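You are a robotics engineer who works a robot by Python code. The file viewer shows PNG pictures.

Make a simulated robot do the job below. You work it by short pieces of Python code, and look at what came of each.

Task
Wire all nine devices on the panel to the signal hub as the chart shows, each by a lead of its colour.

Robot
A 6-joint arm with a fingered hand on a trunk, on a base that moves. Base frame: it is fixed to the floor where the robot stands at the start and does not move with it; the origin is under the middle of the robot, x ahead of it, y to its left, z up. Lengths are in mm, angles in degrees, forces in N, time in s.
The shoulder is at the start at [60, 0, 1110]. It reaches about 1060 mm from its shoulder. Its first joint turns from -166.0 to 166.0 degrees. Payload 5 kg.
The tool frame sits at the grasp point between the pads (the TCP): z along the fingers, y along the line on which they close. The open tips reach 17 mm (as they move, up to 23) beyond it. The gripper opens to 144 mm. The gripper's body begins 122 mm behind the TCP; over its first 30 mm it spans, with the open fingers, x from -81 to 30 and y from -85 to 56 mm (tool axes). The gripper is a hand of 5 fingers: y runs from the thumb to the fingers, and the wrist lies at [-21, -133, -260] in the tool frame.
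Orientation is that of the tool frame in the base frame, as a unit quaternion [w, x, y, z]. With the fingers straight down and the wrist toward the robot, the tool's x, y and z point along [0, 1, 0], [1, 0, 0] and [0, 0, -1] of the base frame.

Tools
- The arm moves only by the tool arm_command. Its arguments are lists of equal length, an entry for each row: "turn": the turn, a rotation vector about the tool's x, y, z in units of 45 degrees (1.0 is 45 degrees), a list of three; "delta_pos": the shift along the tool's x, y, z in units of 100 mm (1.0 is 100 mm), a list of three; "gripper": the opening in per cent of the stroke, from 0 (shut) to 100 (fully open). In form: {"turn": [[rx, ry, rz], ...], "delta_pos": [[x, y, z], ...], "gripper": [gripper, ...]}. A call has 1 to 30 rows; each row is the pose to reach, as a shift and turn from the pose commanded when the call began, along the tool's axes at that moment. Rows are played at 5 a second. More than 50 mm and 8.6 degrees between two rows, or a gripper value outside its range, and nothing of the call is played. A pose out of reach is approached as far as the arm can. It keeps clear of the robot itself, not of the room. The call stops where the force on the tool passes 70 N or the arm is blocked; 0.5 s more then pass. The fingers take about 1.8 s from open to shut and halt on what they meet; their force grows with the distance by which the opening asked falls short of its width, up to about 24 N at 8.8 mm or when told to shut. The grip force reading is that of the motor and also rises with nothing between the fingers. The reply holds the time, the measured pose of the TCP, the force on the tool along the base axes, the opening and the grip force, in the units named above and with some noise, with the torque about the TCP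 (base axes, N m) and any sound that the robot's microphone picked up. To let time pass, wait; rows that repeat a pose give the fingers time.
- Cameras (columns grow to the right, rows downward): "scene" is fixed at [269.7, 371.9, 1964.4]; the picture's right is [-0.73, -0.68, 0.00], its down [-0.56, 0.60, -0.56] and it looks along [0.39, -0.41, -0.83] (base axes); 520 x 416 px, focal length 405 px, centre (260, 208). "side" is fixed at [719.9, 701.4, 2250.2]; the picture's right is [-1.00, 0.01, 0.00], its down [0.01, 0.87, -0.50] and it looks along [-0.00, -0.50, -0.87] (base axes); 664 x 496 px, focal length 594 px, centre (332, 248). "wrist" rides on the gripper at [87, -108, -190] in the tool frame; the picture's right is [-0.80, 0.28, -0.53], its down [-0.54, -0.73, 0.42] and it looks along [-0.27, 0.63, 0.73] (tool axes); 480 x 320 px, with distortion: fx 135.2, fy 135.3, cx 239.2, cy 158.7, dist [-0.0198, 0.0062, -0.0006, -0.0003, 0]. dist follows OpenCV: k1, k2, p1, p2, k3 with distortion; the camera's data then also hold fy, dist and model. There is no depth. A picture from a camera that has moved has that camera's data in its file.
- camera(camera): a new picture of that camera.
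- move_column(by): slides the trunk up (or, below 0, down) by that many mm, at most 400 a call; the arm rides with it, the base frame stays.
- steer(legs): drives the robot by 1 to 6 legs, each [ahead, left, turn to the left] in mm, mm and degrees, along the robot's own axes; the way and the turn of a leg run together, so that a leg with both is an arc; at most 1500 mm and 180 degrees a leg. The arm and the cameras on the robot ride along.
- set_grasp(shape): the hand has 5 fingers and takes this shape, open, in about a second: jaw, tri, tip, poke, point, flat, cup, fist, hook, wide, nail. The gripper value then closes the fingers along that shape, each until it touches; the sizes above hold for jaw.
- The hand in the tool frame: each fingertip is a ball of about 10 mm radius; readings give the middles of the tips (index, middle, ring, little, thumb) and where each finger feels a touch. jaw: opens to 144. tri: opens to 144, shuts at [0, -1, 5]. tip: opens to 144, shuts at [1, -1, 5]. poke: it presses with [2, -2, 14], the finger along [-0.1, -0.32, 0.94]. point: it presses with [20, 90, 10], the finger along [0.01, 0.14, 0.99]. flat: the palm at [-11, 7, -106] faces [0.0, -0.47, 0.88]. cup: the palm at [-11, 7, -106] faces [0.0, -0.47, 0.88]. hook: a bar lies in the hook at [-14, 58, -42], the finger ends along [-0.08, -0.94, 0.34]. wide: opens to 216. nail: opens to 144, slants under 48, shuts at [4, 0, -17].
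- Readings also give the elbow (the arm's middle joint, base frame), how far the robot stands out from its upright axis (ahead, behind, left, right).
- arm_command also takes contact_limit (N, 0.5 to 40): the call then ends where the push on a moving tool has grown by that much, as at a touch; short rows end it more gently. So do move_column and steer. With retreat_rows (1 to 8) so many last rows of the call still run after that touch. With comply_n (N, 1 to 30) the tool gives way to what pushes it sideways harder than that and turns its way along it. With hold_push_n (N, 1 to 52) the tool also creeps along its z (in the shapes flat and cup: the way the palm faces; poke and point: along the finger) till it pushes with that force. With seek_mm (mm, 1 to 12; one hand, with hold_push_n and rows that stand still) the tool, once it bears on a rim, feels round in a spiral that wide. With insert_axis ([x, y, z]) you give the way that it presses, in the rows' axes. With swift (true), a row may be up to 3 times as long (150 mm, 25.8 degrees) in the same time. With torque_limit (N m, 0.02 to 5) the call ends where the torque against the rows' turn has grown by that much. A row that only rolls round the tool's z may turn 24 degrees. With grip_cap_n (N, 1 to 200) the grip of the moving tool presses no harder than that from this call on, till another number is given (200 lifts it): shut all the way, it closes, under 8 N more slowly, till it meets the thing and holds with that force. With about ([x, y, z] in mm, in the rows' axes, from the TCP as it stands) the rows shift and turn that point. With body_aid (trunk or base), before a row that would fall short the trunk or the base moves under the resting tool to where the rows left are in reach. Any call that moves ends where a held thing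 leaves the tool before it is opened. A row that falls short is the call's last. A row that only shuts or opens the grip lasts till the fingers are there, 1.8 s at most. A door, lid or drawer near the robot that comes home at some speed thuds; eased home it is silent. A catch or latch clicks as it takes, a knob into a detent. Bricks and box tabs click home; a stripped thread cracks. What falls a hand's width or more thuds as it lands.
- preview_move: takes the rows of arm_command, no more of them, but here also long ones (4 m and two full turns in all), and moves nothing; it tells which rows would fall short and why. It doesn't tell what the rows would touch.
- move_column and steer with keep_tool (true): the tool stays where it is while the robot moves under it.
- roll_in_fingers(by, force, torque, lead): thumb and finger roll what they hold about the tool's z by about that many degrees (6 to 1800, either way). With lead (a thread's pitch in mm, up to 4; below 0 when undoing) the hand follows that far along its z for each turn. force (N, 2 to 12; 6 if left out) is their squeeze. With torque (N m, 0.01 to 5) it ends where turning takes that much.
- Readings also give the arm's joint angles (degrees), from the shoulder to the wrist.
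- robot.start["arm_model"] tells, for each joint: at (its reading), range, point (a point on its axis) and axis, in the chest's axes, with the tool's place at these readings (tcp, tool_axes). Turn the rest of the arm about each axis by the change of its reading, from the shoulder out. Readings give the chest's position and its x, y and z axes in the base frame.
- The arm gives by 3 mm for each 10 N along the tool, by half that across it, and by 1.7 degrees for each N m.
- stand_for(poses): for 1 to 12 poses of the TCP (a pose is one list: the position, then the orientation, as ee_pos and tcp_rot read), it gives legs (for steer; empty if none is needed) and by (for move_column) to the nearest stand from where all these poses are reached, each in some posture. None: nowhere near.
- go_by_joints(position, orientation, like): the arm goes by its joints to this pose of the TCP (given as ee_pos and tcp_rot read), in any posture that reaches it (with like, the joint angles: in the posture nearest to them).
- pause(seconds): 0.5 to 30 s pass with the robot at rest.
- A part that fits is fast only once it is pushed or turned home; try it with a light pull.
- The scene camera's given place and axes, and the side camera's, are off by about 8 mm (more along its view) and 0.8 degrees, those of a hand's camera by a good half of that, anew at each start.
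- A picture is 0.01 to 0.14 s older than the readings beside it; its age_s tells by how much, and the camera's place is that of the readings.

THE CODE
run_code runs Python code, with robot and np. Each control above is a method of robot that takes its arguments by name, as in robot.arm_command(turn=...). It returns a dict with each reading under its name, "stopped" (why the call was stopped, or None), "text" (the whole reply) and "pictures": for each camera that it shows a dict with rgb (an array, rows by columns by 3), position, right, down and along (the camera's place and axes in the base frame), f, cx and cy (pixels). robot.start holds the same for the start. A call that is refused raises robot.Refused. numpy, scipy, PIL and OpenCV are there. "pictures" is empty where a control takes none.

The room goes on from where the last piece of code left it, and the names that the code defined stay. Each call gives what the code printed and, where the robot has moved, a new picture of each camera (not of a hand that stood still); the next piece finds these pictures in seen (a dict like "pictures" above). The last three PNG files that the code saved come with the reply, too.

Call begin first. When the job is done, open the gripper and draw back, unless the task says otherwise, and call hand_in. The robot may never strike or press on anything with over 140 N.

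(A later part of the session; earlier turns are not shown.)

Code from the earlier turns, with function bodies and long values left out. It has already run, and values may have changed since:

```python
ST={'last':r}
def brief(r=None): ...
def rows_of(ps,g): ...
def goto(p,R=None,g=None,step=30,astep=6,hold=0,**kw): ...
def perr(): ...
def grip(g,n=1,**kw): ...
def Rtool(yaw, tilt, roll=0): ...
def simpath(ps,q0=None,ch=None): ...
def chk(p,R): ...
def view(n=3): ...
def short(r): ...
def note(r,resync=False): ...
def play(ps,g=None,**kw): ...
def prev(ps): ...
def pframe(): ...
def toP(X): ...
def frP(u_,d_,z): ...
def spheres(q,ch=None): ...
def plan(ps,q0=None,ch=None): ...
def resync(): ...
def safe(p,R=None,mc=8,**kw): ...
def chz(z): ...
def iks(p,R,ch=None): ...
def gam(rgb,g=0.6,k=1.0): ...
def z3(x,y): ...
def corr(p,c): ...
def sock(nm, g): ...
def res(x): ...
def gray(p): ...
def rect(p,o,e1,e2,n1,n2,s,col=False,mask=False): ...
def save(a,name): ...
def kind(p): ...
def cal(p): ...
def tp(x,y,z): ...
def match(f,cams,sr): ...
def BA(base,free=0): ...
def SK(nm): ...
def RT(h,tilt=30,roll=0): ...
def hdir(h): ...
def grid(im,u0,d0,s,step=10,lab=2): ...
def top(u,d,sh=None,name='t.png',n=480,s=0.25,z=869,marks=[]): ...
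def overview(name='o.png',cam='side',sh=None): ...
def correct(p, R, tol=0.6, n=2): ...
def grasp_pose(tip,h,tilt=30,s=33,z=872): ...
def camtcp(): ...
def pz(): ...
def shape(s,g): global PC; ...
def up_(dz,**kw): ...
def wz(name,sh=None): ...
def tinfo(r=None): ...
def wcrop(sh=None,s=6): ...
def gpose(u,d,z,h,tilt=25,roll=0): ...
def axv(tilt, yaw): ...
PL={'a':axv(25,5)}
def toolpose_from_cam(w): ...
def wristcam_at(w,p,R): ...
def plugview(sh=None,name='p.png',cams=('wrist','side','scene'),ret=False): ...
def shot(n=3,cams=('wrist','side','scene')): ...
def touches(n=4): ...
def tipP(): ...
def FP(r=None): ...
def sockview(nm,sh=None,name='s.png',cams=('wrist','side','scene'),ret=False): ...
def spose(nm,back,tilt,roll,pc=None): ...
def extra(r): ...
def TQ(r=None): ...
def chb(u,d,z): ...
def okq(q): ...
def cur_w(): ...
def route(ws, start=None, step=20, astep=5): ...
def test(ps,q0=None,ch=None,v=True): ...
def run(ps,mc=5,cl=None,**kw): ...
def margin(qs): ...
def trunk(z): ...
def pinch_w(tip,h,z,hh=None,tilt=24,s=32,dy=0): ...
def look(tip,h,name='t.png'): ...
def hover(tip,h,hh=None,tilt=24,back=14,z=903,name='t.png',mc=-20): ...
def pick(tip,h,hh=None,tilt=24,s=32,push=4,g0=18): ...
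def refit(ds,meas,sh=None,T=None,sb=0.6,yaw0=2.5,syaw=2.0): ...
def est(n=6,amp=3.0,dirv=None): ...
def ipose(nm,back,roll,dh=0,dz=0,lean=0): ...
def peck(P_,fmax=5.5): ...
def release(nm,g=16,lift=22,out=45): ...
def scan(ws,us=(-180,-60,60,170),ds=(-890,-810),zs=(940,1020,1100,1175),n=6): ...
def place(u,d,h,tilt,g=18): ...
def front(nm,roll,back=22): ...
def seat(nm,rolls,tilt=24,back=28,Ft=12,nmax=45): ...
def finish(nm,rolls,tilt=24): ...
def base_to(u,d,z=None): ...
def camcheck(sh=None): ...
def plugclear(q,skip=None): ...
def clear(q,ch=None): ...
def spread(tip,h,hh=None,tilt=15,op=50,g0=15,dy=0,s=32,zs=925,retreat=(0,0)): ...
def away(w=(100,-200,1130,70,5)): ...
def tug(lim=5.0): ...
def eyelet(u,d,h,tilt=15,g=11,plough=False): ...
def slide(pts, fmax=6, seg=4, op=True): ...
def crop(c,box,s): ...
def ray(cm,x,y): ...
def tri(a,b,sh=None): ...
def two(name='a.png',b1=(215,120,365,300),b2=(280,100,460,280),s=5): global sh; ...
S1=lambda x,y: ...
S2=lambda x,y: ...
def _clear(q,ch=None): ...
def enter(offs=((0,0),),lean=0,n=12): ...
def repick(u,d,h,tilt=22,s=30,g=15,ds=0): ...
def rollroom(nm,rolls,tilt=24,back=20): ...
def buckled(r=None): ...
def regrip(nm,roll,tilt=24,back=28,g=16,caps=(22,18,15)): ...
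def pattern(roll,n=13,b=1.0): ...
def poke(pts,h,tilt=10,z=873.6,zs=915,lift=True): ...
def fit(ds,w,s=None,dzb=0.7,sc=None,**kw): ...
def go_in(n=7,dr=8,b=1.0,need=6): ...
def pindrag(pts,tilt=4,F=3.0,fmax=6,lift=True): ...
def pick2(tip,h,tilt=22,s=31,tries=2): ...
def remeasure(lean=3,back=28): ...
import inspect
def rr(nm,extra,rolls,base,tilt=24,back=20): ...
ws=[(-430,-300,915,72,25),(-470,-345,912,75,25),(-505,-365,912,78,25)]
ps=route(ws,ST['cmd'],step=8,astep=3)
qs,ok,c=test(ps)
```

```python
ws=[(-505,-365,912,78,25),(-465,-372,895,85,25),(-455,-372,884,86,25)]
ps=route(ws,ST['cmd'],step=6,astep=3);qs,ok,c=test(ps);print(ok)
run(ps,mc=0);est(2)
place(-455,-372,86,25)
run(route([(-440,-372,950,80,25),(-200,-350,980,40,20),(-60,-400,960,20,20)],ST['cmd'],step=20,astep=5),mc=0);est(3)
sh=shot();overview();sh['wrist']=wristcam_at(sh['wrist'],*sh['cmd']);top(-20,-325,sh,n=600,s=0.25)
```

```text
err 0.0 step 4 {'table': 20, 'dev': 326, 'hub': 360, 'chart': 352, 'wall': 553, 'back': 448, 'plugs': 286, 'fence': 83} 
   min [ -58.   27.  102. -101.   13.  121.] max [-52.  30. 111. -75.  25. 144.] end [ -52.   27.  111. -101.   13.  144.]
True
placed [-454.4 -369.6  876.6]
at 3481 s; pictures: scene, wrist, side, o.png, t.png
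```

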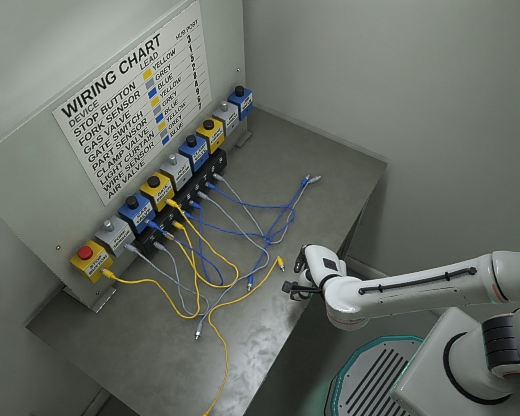

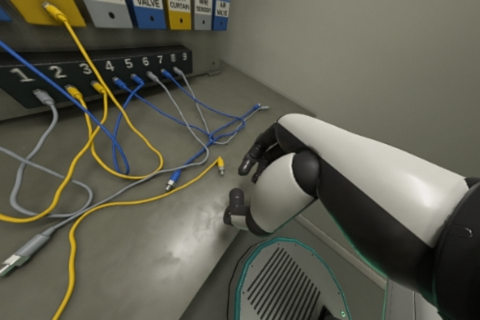

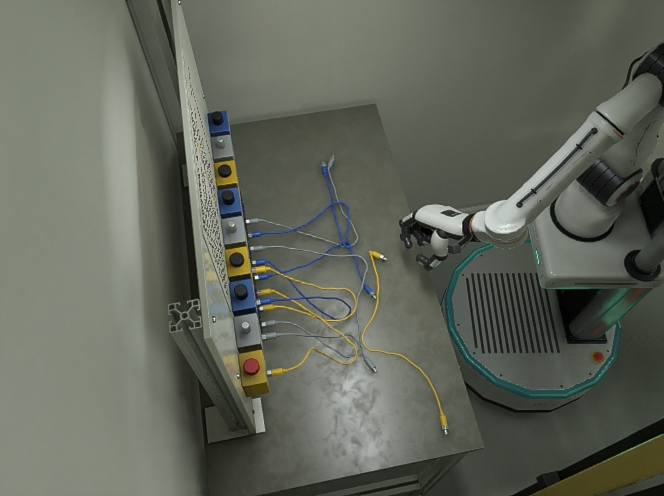

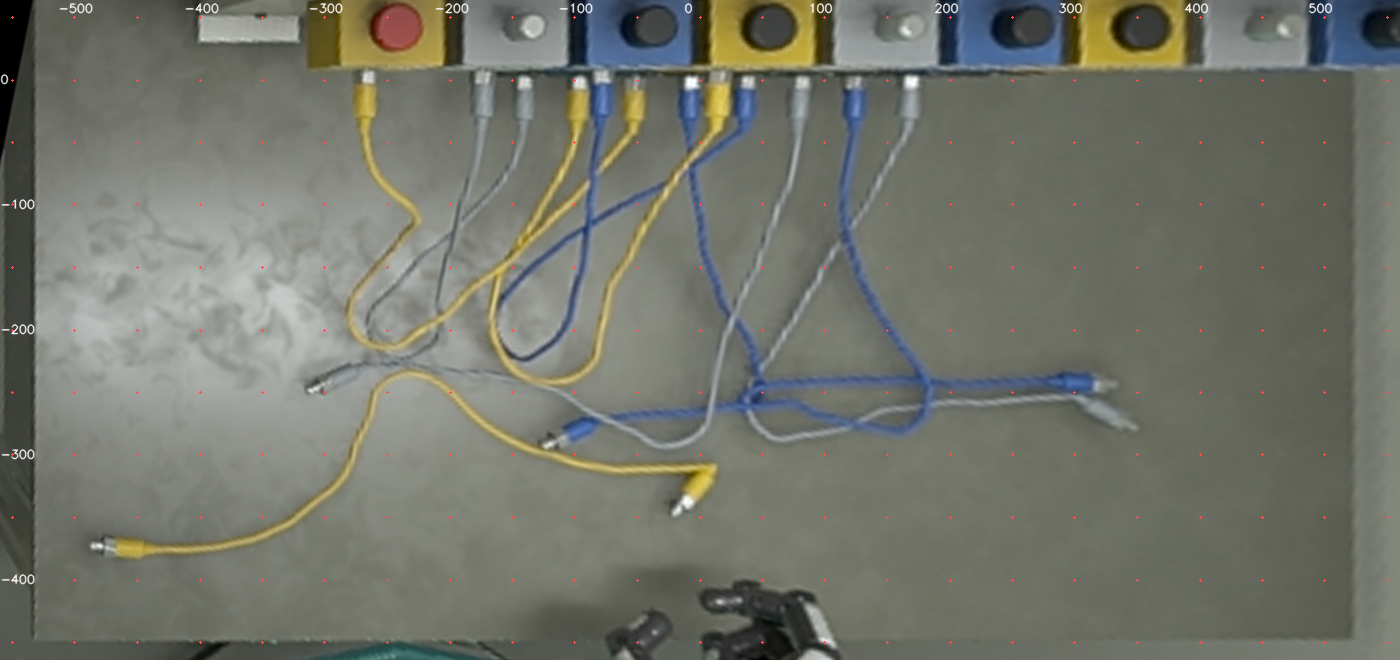

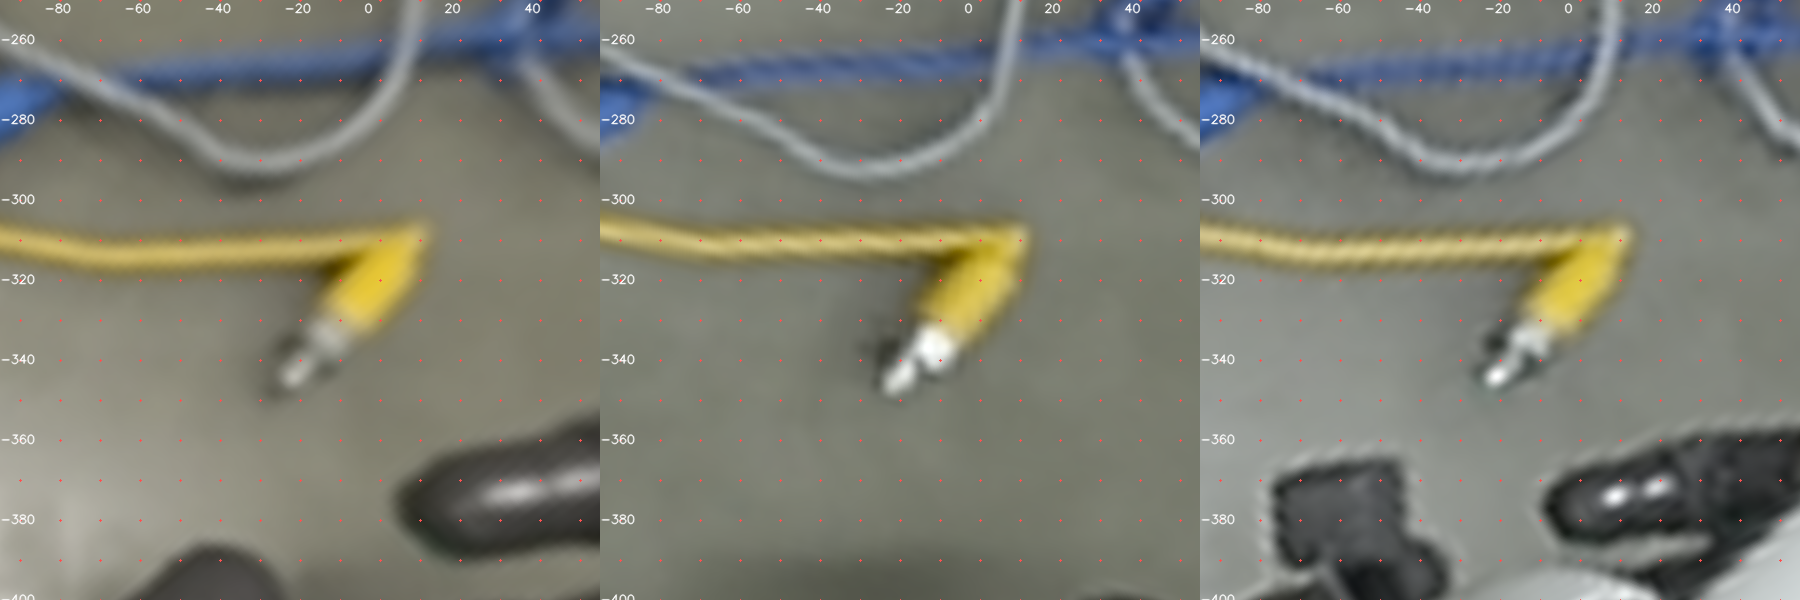

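```python
poke([(-41,-332),(-19,-340),(1,-347),(22,-348),(38,-343)],20)
up_(20);shape('nail',18)
run(route([(-20,-410,950,20,20)],ST['cmd'],step=15),mc=0);est(3)
sh=shot();sh['wrist']=wristcam_at(sh['wrist'],*sh['cmd']);top(20,-325,sh,n=600,s=0.25)
```

```text
poke down [ -42.1 -330.8  870.2] [[-4.6, 3.6, 13.6], None, None, None, None]
(-19, -340) [ 0.4 -0.5  1.2] 
(1, -347) [-0.5 -0.1  0.3] 
(22, -348) [ 0.2 -0.5 -0.5] 
(38, -343) [-0.3 -0.5 -0.9]
at 3507 s; pictures: scene, wrist, side, t.png
```

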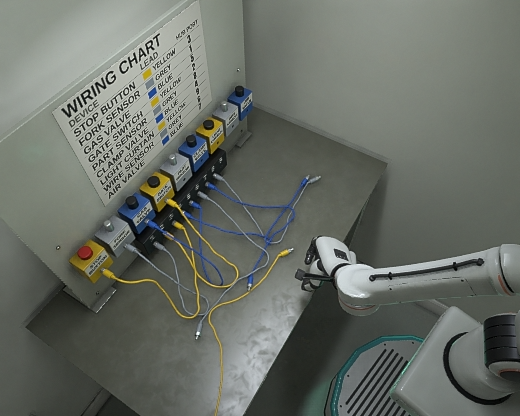

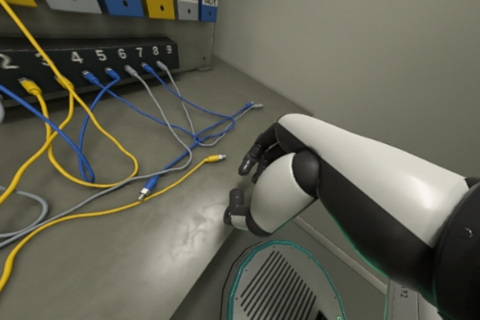

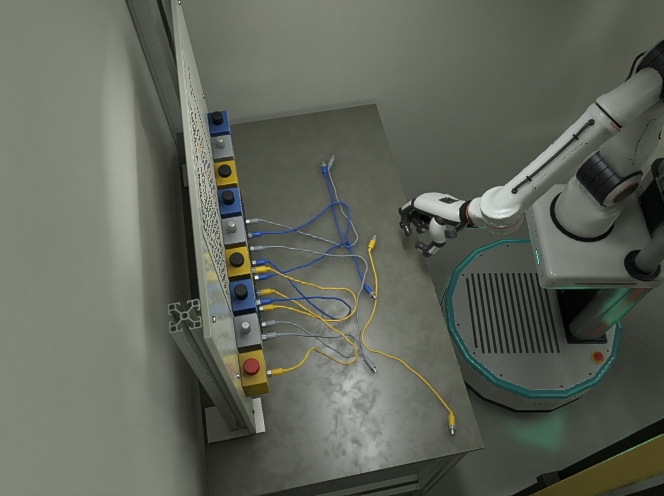

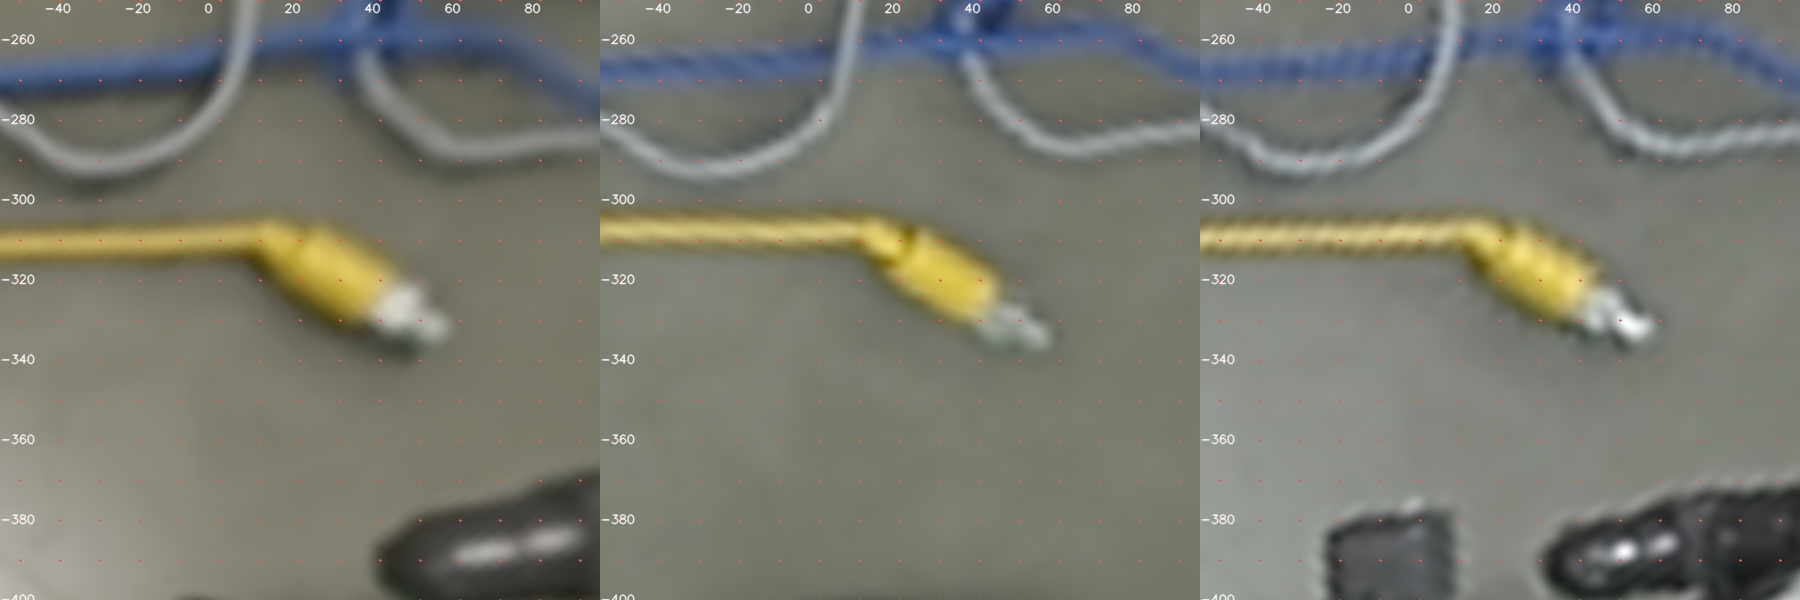

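```python
tip=(57.5,-334);h=-119
w0=pinch_w(tip,h,872,h+180,4,29);print(w0)
ws=[w0[:2]+(930,)+w0[3:],w0,(130,-370,890,112,4,0),(130,-370,872,112,4,0)]
o=scan(ws,us=(-100,-20,60,140),ds=(-985,-950,-890),zs=(970,1080,1175),n=8)
qs,ok,c=test(route(ws,ST['cmd']))
```

```text
(np.float64(32.13602849295753), np.float64(-319.9405210128562), 872, 61, 4, 0)
(19, -20, -985, 970, [-9.0, 7.0, 109.0, -35.0, 36.0, 38.0], [16.0, 16.0, 106.0, 32.0, 51.0, -91.0])
(19, -100, -985, 970, [0.0, 9.0, 107.0, -24.0, 33.0, 22.0], [24.0, 22.0, 98.0, 29.0, 58.0, -97.0])
(18, 140, -985, 970, [-28.0, 11.0, 105.0, -50.0, 48.0, 58.0], [-2.0, 9.0, 116.0, 34.0, 36.0, -71.0])
(18, 60, -985, 970, [-19.0, 8.0, 108.0, -44.0, 42.0, 50.0], [7.0, 12.0, 112.0, 34.0, 43.0, -83.0])
(17, -100, -950, 970, [1.0, 3.0, 113.0, -23.0, 32.0, 21.0], [26.0, 18.0, 104.0, 30.0, 58.0, -100.0])
(15, -20, -950, 970, [-9.0, 2.0, 115.0, -35.0, 35.0, 38.0], [18.0, 12.0, 112.0, 33.0, 51.0, -94.0])
(13, 60, -950, 970, [-20.0, 3.0, 114.0, -45.0, 41.0, 52.0], [9.0, 7.0, 118.0, 36.0, 43.0, -85.0])
(12, 140, -950, 970, [-30.0, 6.0, 111.0, -51.0, 48.0, 61.0], [-2.0, 4.0, 122.0, 36.0, 36.0, -74.0])
err 0.0 step 79 {'table': 9, 'dev': 263, 'hub': 257, 'chart': 304, 'wall': 272, 'back': 407, 'plugs': 205, 'fence': 470} 
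   min [ -25.   -0.  116.  -78.    2. -110.] max [ 18.  22. 136.  67.  44. 124.] end [  18.   22.  117.   51.   41. -110.]
at 3507 s; pictures: none, as the robot has not moved
```

```python
base_to(-20,-975,970)
ps=route(ws,ST['cmd'],step=15,astep=3);qs,ok,c=test(ps);print(ok)
if ok:
    run(route([pinch_w(tip,h,905,h+180,4,45,0)],ST['cmd'],step=15,astep=3),mc=0);est(3);look(tip,h)
```

```text
base [ -21.  -976.9    0. ] 0.1  {}
err 0.0 step 12 {'table': 9, 'dev': 263, 'hub': 257, 'chart': 304, 'wall': 272, 'back': 407, 'plugs': 205, 'fence': 465} 
   min [-25.  -7. 107. -63.  22. -92.] max [ 17.  15. 125.  33.  57. 100.] end [ 17.  15. 108.  33.  51. -92.]
True
at 3518 s; pictures: scene, wrist, side, t.png
```

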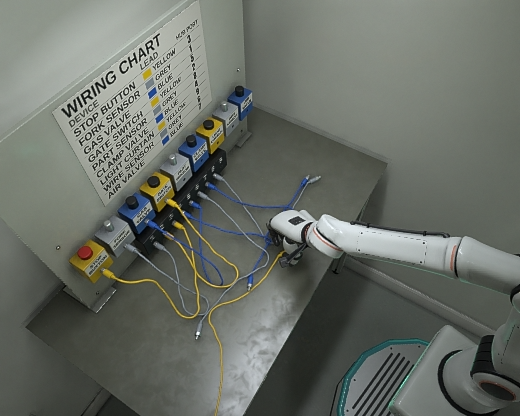

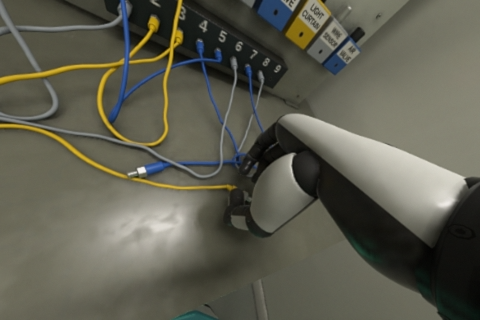

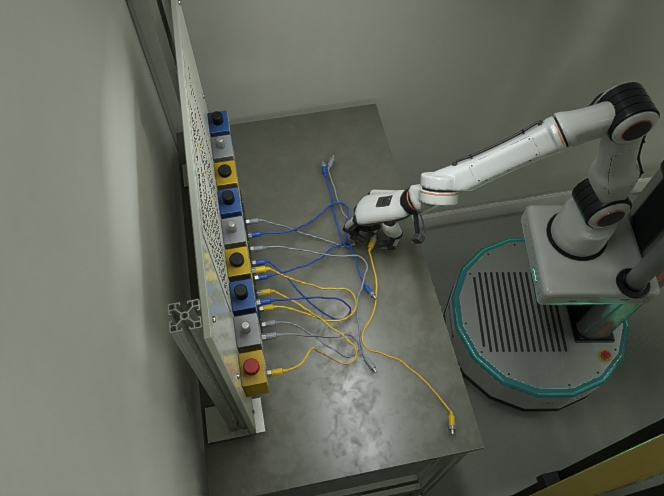

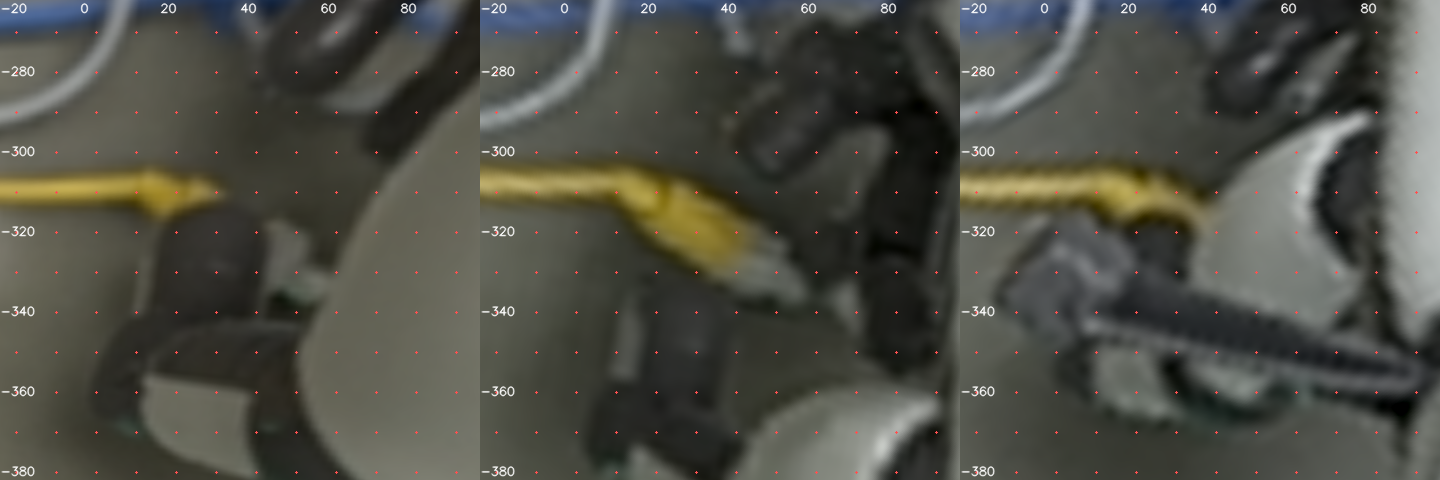

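```python
ok=pick(tip,h,h+180,4,29);print(ok)
if ok:
    grip(0,3,grip_cap_n=18)
    ps=route([(34,-322,892,61,4),(70,-370,895,75,4),(200,-375,892,116,4),(200,-375,882,116,4)],ST['cmd'],step=10,astep=3);qs,ok2,c=test(ps)
    if ok2:
        run(ps,mc=0);tinfo();est(2);place(200,-375,116,4)
        run(route([(200,-375,940,116,4),(170,-370,990,60,10),(130,-400,980,10,20)],ST['cmd'],step=15,astep=4),mc=0);est(3)
sh=shot();overview()
```

```text
down [[8.8, 16.4, -5.1], None, None, None, None] [  32.2 -319.4  872. ]
w 9.0 gf 7.3 tips [4.7, 13.5, -16.2] [3.0, -17.4, -18.0] touch [5.4, 5.6, -14.1] [2.1, -8.4, -15.0] [] F [0.46, 0.24, 3.56] 
w 6.5 gf 24.3 tips [8.6, 12.1, -15.3] [1.5, -16.1, -18.4] touch [7.6, 5.0, -14.9] [4.2, -7.6, -16.4] [] F [0.14, 0.26, -0.17] 
True
err 0.0 step 12 {'table': 19, 'dev': 272, 'hub': 259, 'chart': 306, 'wall': 194, 'back': 409, 'plugs': 207, 'fence': 528} 
   min [  -9.    1.   99.  -38.   24. -101.] max [ 24.  20. 121.  31.  63.  44.] end [  24.   20.   99.   27.   62. -101.]
w 5.9 gf 18.3 tips [5.3, 11.4, -15.8] [3.6, -16.3, -17.8] touch [5.6, 5.4, -13.7] [2.7, -7.7, -14.5] [] F [-0.3, 0.9, -0.4] 
placed [ 199.4 -375.6  870.8]
at 3555 s; pictures: scene, wrist, side, o.png
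```

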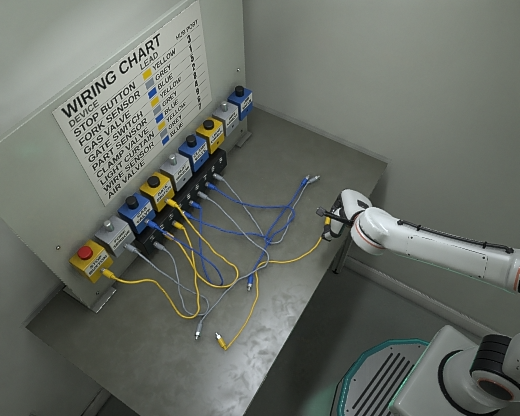

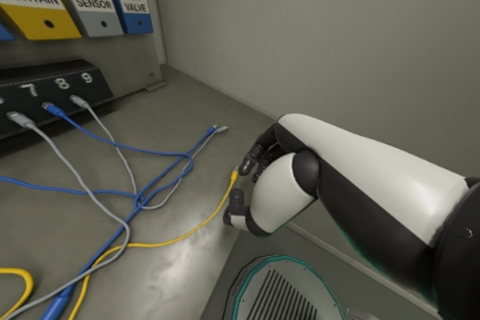

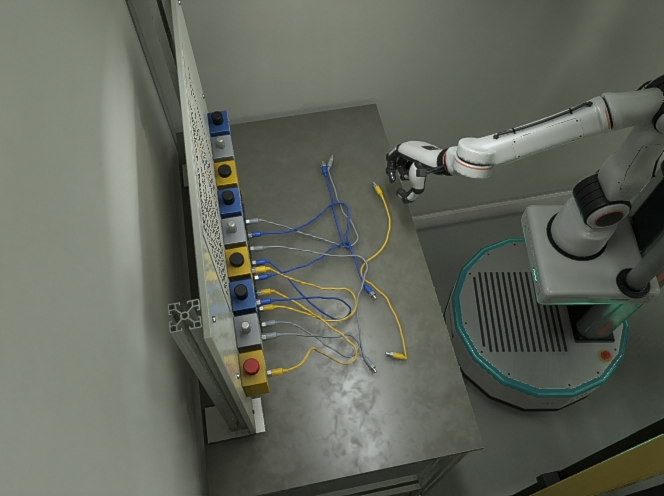

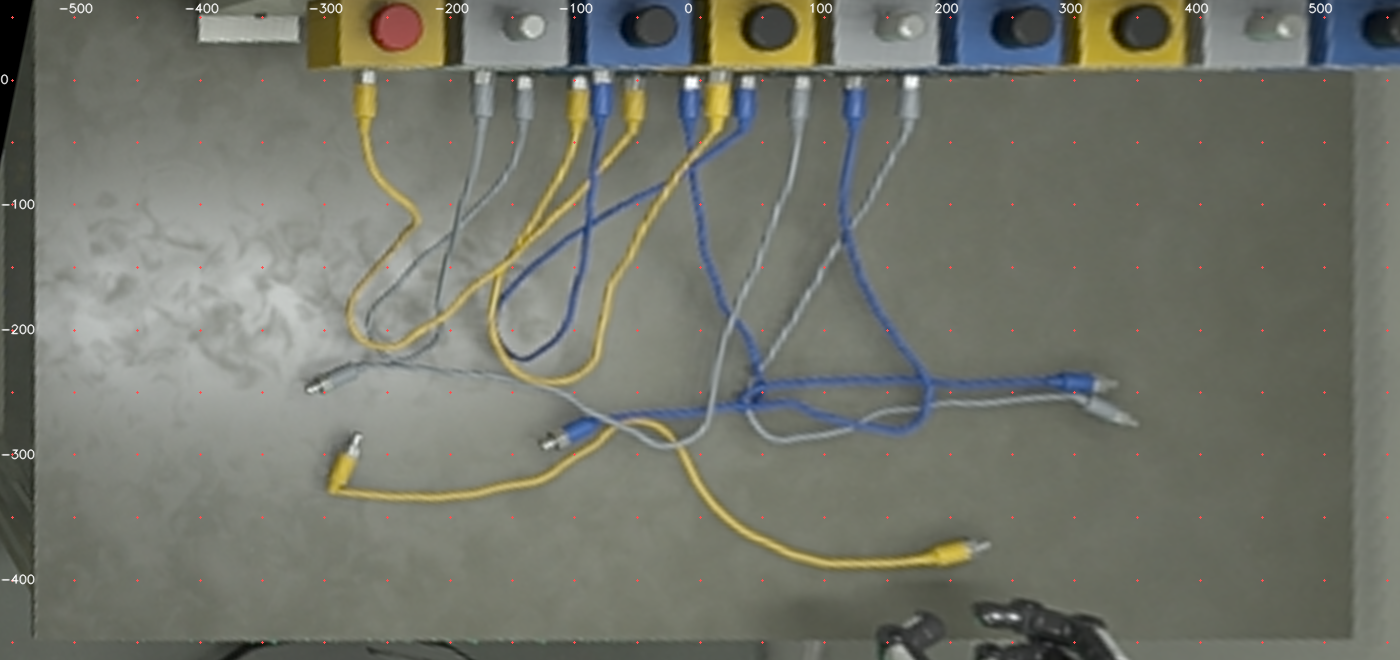

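```python
tip=(232,-372);h=-78
w0=pinch_w(tip,h,872,-74,25,31);print(w0)
ws=[w0[:2]+(930,)+w0[3:],w0,(300,-420,900,-65,25,0),(260,-300,960,-20,25,0),(175,-100,945,0,25,33)]
o=scan(ws,us=(-100,-20,60,140),ds=(-975,-900,-830),zs=(970,1080,1175),n=8)
qs,ok,c=test(route(ws,ST['cmd']))
```

```text
(np.float64(201.67742437725204), np.float64(-378.4452624153505), 872, -74, 25, 0)
(28, -100, -900, 970, [3.0, 25.0, 90.0, -72.0, 111.0, 130.0], [13.0, 41.0, 58.0, -18.0, 72.0, 60.0])
(25, 60, -975, 970, [-13.0, 34.0, 75.0, -76.0, 130.0, 129.0], [-2.0, 47.0, 46.0, -26.0, 78.0, 75.0])
(23, -20, -900, 970, [-5.0, 23.0, 93.0, -71.0, 116.0, 134.0], [6.0, 35.0, 67.0, -19.0, 67.0, 69.0])
(20, 60, -900, 970, [-14.0, 22.0, 93.0, -70.0, 122.0, 138.0], [-1.0, 31.0, 72.0, -21.0, 65.0, 78.0])
(20, -100, -830, 970, [5.0, 14.0, 104.0, -70.0, 105.0, 135.0], [15.0, 28.0, 77.0, -14.0, 63.0, 60.0])
(19, -20, -975, 970, [-6.0, 35.0, 75.0, -76.0, 125.0, 127.0], [4.0, 53.0, 37.0, -25.0, 82.0, 66.0])
(19, -100, -975, 1080, [1.0, 43.0, 77.0, -69.0, 106.0, 137.0], [10.0, 61.0, 37.0, -19.0, 71.0, 63.0])
(18, 140, -975, 970, [-20.0, 36.0, 73.0, -77.0, 137.0, 130.0], [-9.0, 45.0, 50.0, -28.0, 77.0, 82.0])
err 0.0 step 11 {'table': 8, 'dev': 94, 'hub': 92, 'chart': 127, 'wall': 218, 'back': 230, 'plugs': 58, 'fence': 539} 
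   min [-11.  -5.  36. -76.  59.  66.] max [  4.  53. 119. -25. 125. 135.] end [  4.  53.  36. -25.  83.  66.]
at 3555 s; pictures: none, as the robot has not moved
```

```python
base_to(0,-930,970)
run(route([(170,-390,960,-40,25),pinch_w(tip,h,903,-76,25,46,-6)],ST['cmd']));est(3);look(tip,h)
```

```text
base [  -1.6 -927.     0. ] 0.2  {}
at 3563 s; pictures: scene, wrist, side, t.png
```

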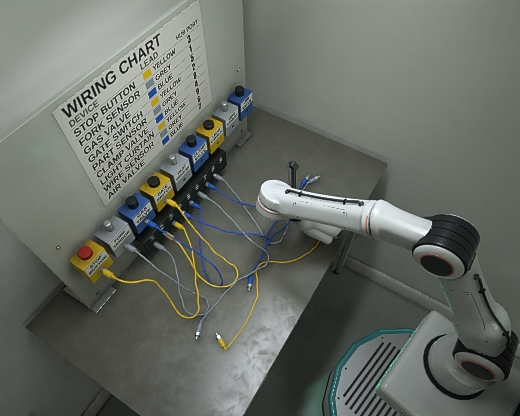

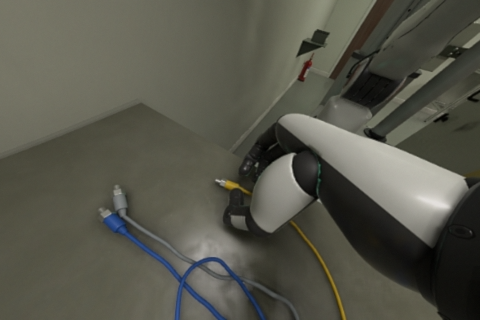

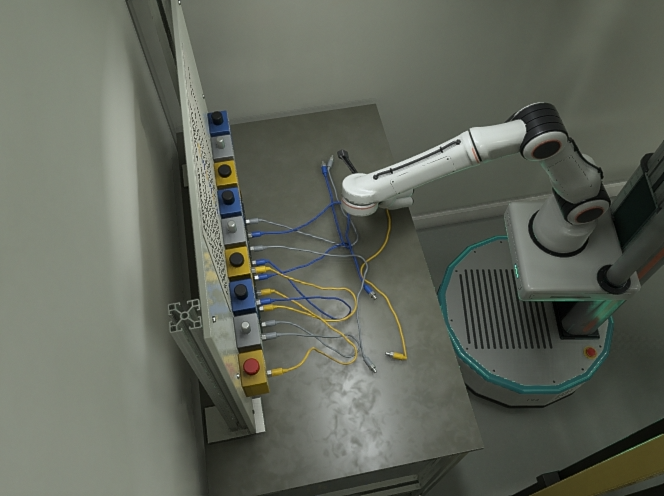

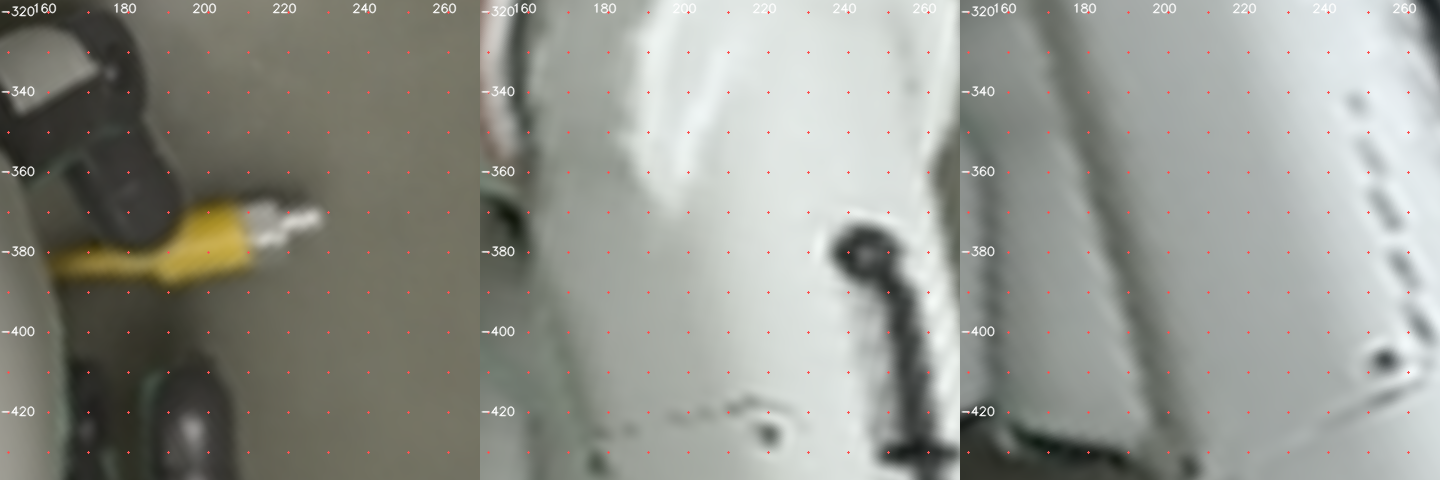

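```python
tip=(229,-370.5);h=-77
ok=pick(tip,h,None,25,31);print(ok)
if ok:
    grip(0,3,grip_cap_n=18);tinfo()
    ps=route([(200,-380,900,-76,25),(240,-425,905,-72,25),(310,-425,915,-65,25)],ST['cmd'],step=10,astep=3);run(ps,mc=0);tinfo()
    sh=shot();overview()
```

```text
down [[-3.0, 16.1, -7.7], None, None, None, [-2.8, -15.6, -6.2]] [ 200.2 -377.4  872.6]
w 10.1 gf 6.7 tips [4.8, 13.4, -15.8] [3.9, -17.2, -18.7] touch [4.7, 5.6, -14.9] [1.1, -13.6, -13.1] [] F [0.14, 0.21, 3.79] 
w 7.3 gf 11.0 tips [5.1, 13.1, -15.8] [3.5, -16.7, -18.4] touch [3.8, 4.2, -15.2] [4.1, -7.9, -15.0] [] F [-0.06, -0.04, -0.32] 
True
w 7.1 gf 8.2 tips [4.5, 13.5, -15.4] [3.6, -17.3, -18.2] touch [4.7, 4.9, -15.3] [3.9, -8.6, -13.6] [] F [-0.1, 0.07, -0.14] 
w 7.4 gf 7.6 tips [5.1, 12.9, -15.3] [3.6, -17.3, -18.2] touch [3.9, 5.3, -14.4] [3.3, -7.4, -15.7] [] F [-0.7, 0.2, -0.3]
at 3582 s; pictures: scene, wrist, side, o.png
```

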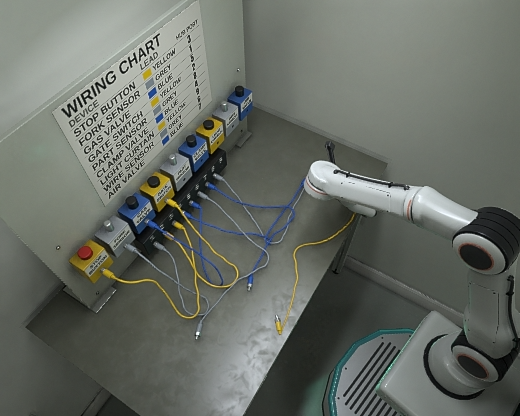

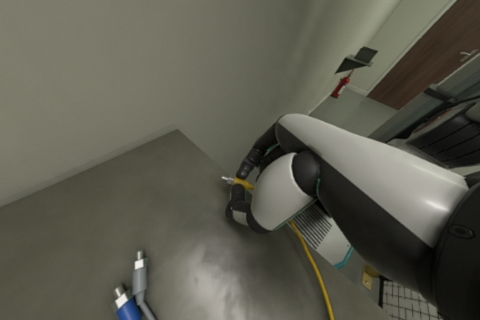

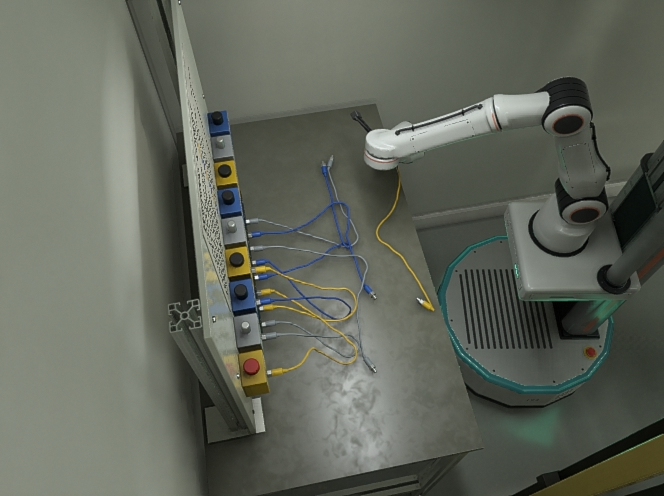

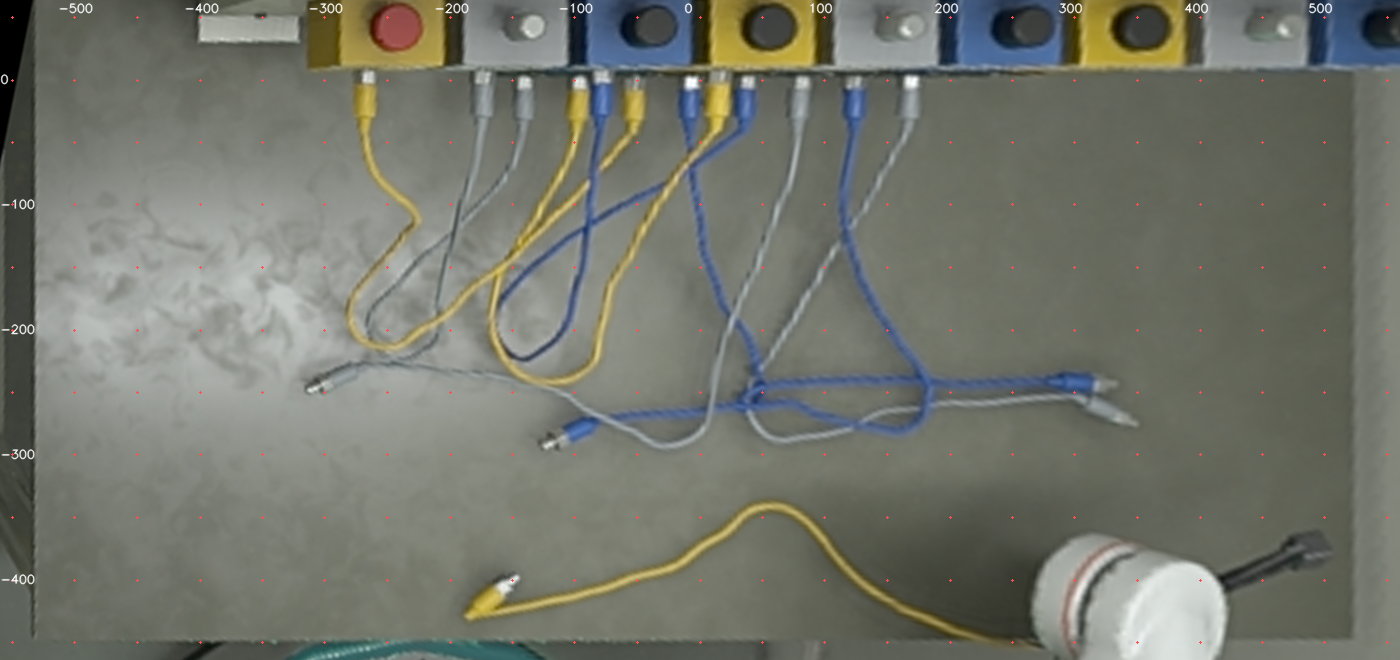

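```python
ps=route([(310,-425,915,-65,25),(300,-350,1010,-45,25),(280,-250,1080,-25,25)],ST['cmd'],step=12,astep=3);run(ps,mc=0);tinfo()
base_to(120,-860,1080)
ps=route([(280,-250,1080,-25,25),(255,-160,1085,-10,25),(200,-130,1000,0,25,20)],ST['cmd'],step=12,astep=3);run(ps,mc=0);tinfo()
sh=shot();overview()
```

```text
w 6.6 gf 8.2 tips [4.1, 12.5, -15.7] [4.3, -16.5, -17.4] touch [0.7, 4.5, -9.8] [2.0, -7.4, -11.1] [] F [-0.7, -0.3, -0.7] 
base [ 117.5 -861.7    0. ] 0.1  {}
w 5.5 gf 8.4 tips [6.4, 12.2, -16.4] [4.4, -16.7, -18.0] touch [0.7, 4.6, -8.7] [3.4, -8.1, -10.8] [] F [0.3, 0.1, -0.1]
at 3597 s; pictures: scene, wrist, side, o.png
```

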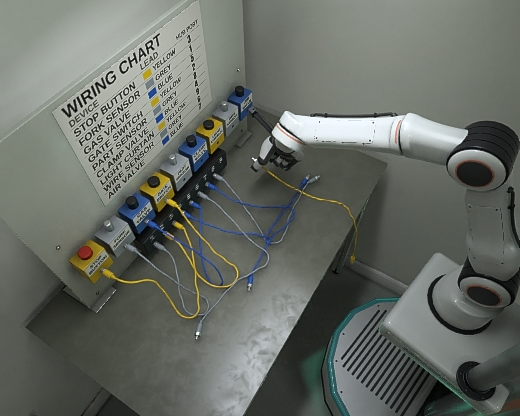

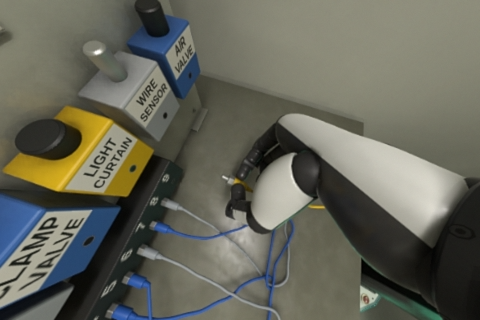

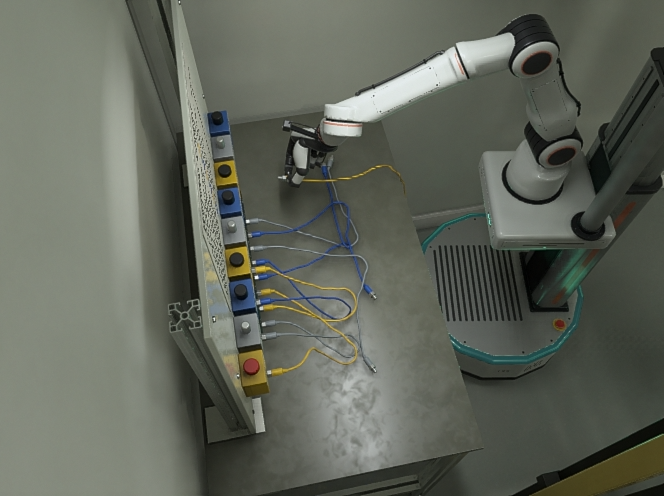

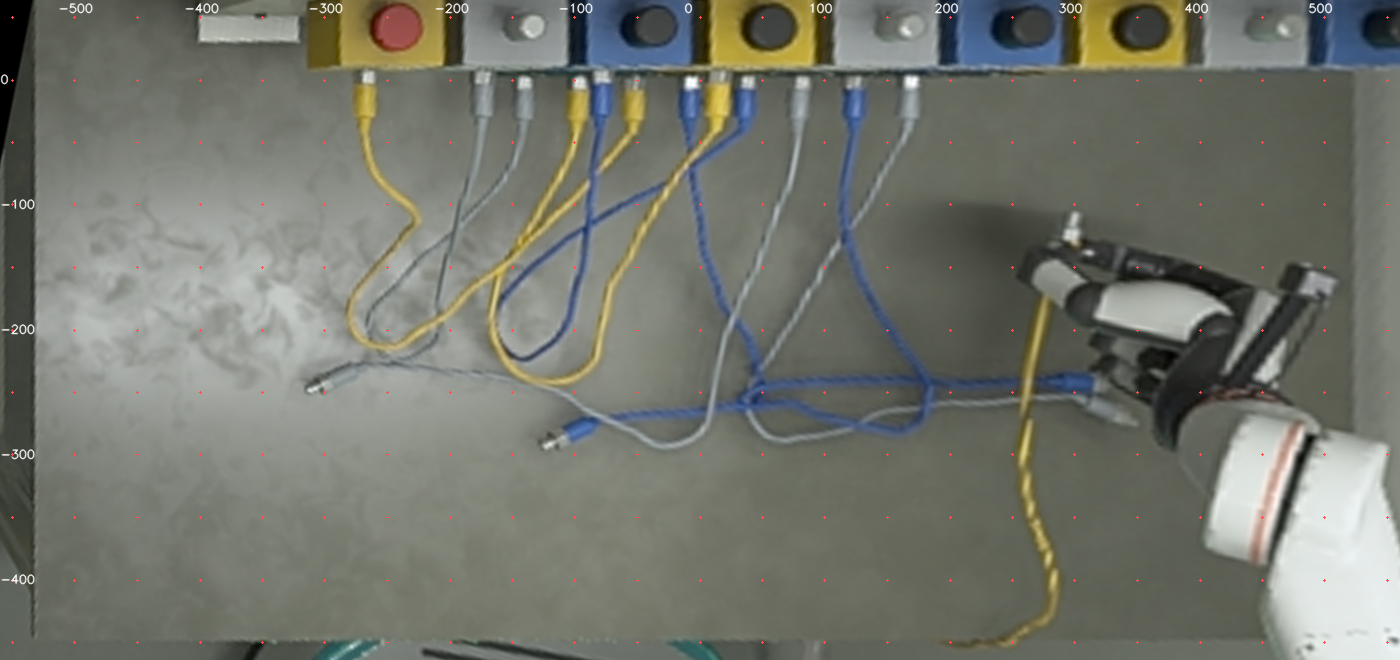

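```python
run(route([(200,-130,1000,0,25,20),(175,-90,945,0,25,33)],ST['cmd'],step=8,astep=3),mc=0)
front('h9',33)
```

```text
touch [[0.2, 5.1, -8.9], [2.8, -8.0, -11.1]] w 5.8
t 3611.7 p [890.0, -177.4, 916.0] F [0.1, -0.1, -0.4] w 5.8 gf 8.5 q [-7.4, 38.2, 0.0, 77.7, -23.1, 54.8, 93.4]  {'mean force': [-0.3, -0.33, -0.37], 'touch': [[0.6, 5.0, -9.5], None, None, None, [2.8, -7.9, -11.4]]}
at 3612 s; pictures: scene, wrist, side, p.png
```

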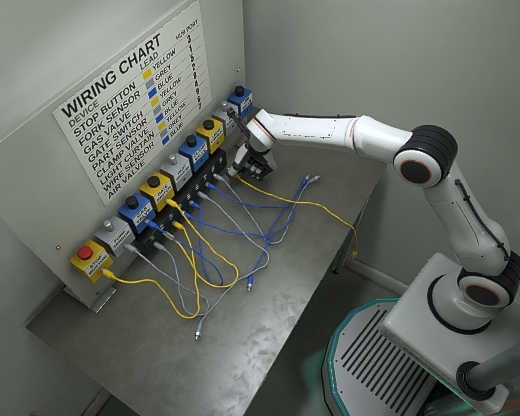

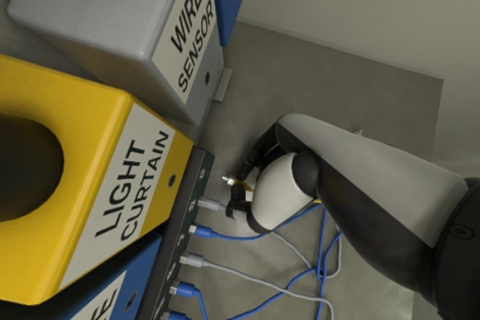

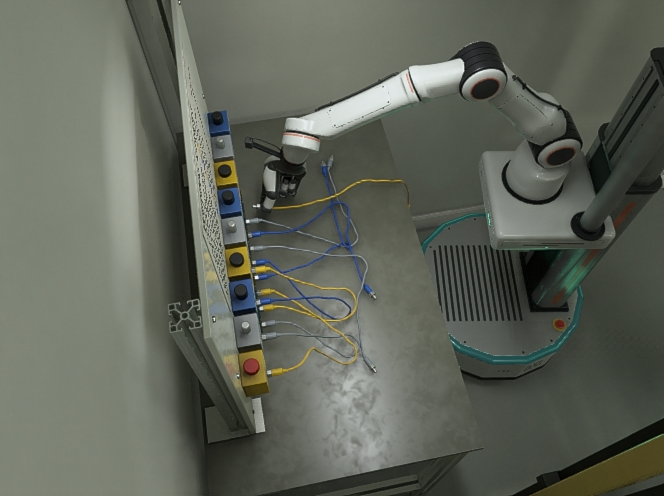

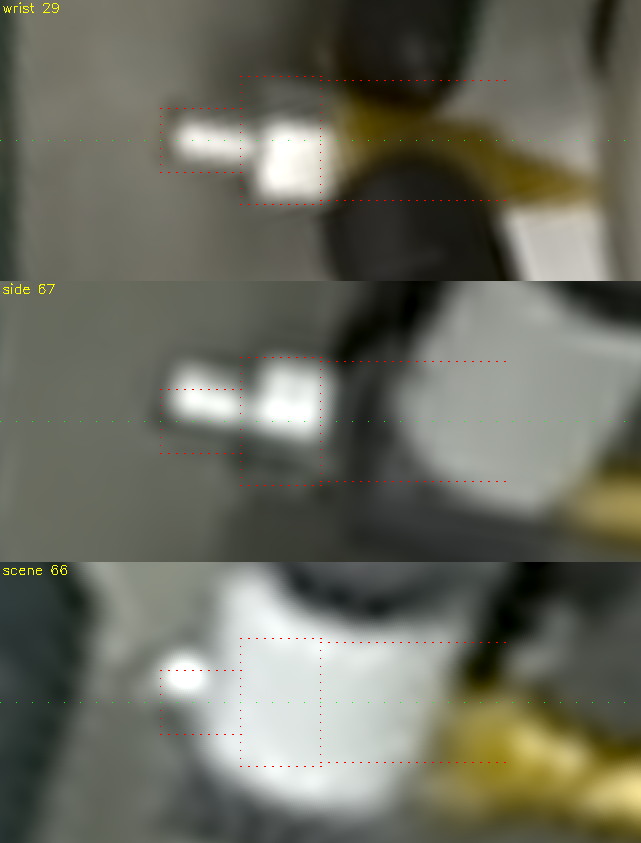

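```python
fit(1.2,[(4,1.0),(15,-0.3),(45,-4.2)],[(4,2.4),(15,0.5),(55,-10.3)],sc=[(3,1.8),(42,-7.2),(55,-11)],dzb=2.5,yaw0=2,syaw=2.5)
plugview()
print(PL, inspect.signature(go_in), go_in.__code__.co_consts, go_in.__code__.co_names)
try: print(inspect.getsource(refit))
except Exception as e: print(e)
```

```text
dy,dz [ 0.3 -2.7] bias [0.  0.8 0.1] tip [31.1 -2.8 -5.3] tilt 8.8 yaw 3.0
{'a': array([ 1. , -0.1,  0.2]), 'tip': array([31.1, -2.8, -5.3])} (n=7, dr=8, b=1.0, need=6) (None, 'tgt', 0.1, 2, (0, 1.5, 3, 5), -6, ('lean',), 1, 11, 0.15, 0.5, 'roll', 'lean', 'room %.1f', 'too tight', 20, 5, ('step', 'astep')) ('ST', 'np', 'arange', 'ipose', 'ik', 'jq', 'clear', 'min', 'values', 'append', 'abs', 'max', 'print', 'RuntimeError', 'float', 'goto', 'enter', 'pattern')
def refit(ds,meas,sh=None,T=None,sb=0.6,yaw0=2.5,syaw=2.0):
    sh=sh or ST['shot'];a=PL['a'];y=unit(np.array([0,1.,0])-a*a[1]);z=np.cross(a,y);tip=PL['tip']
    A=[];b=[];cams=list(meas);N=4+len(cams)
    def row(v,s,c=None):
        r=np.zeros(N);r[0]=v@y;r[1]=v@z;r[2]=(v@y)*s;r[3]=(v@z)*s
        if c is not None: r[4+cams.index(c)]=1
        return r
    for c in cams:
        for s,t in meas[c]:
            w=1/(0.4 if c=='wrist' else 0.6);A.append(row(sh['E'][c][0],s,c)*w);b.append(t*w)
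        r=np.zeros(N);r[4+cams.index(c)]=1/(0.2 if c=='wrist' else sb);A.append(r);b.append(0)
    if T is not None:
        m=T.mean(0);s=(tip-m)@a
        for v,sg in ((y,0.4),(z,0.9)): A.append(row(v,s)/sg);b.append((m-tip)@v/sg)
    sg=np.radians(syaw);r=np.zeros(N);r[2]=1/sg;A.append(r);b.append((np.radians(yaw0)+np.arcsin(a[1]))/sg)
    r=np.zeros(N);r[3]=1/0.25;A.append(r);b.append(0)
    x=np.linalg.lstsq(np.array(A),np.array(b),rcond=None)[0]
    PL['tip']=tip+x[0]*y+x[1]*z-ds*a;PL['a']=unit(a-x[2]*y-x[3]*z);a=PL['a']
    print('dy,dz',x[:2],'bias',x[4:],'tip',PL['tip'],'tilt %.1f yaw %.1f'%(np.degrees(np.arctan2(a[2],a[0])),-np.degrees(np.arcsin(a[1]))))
at 3612 s; pictures: p.png
```

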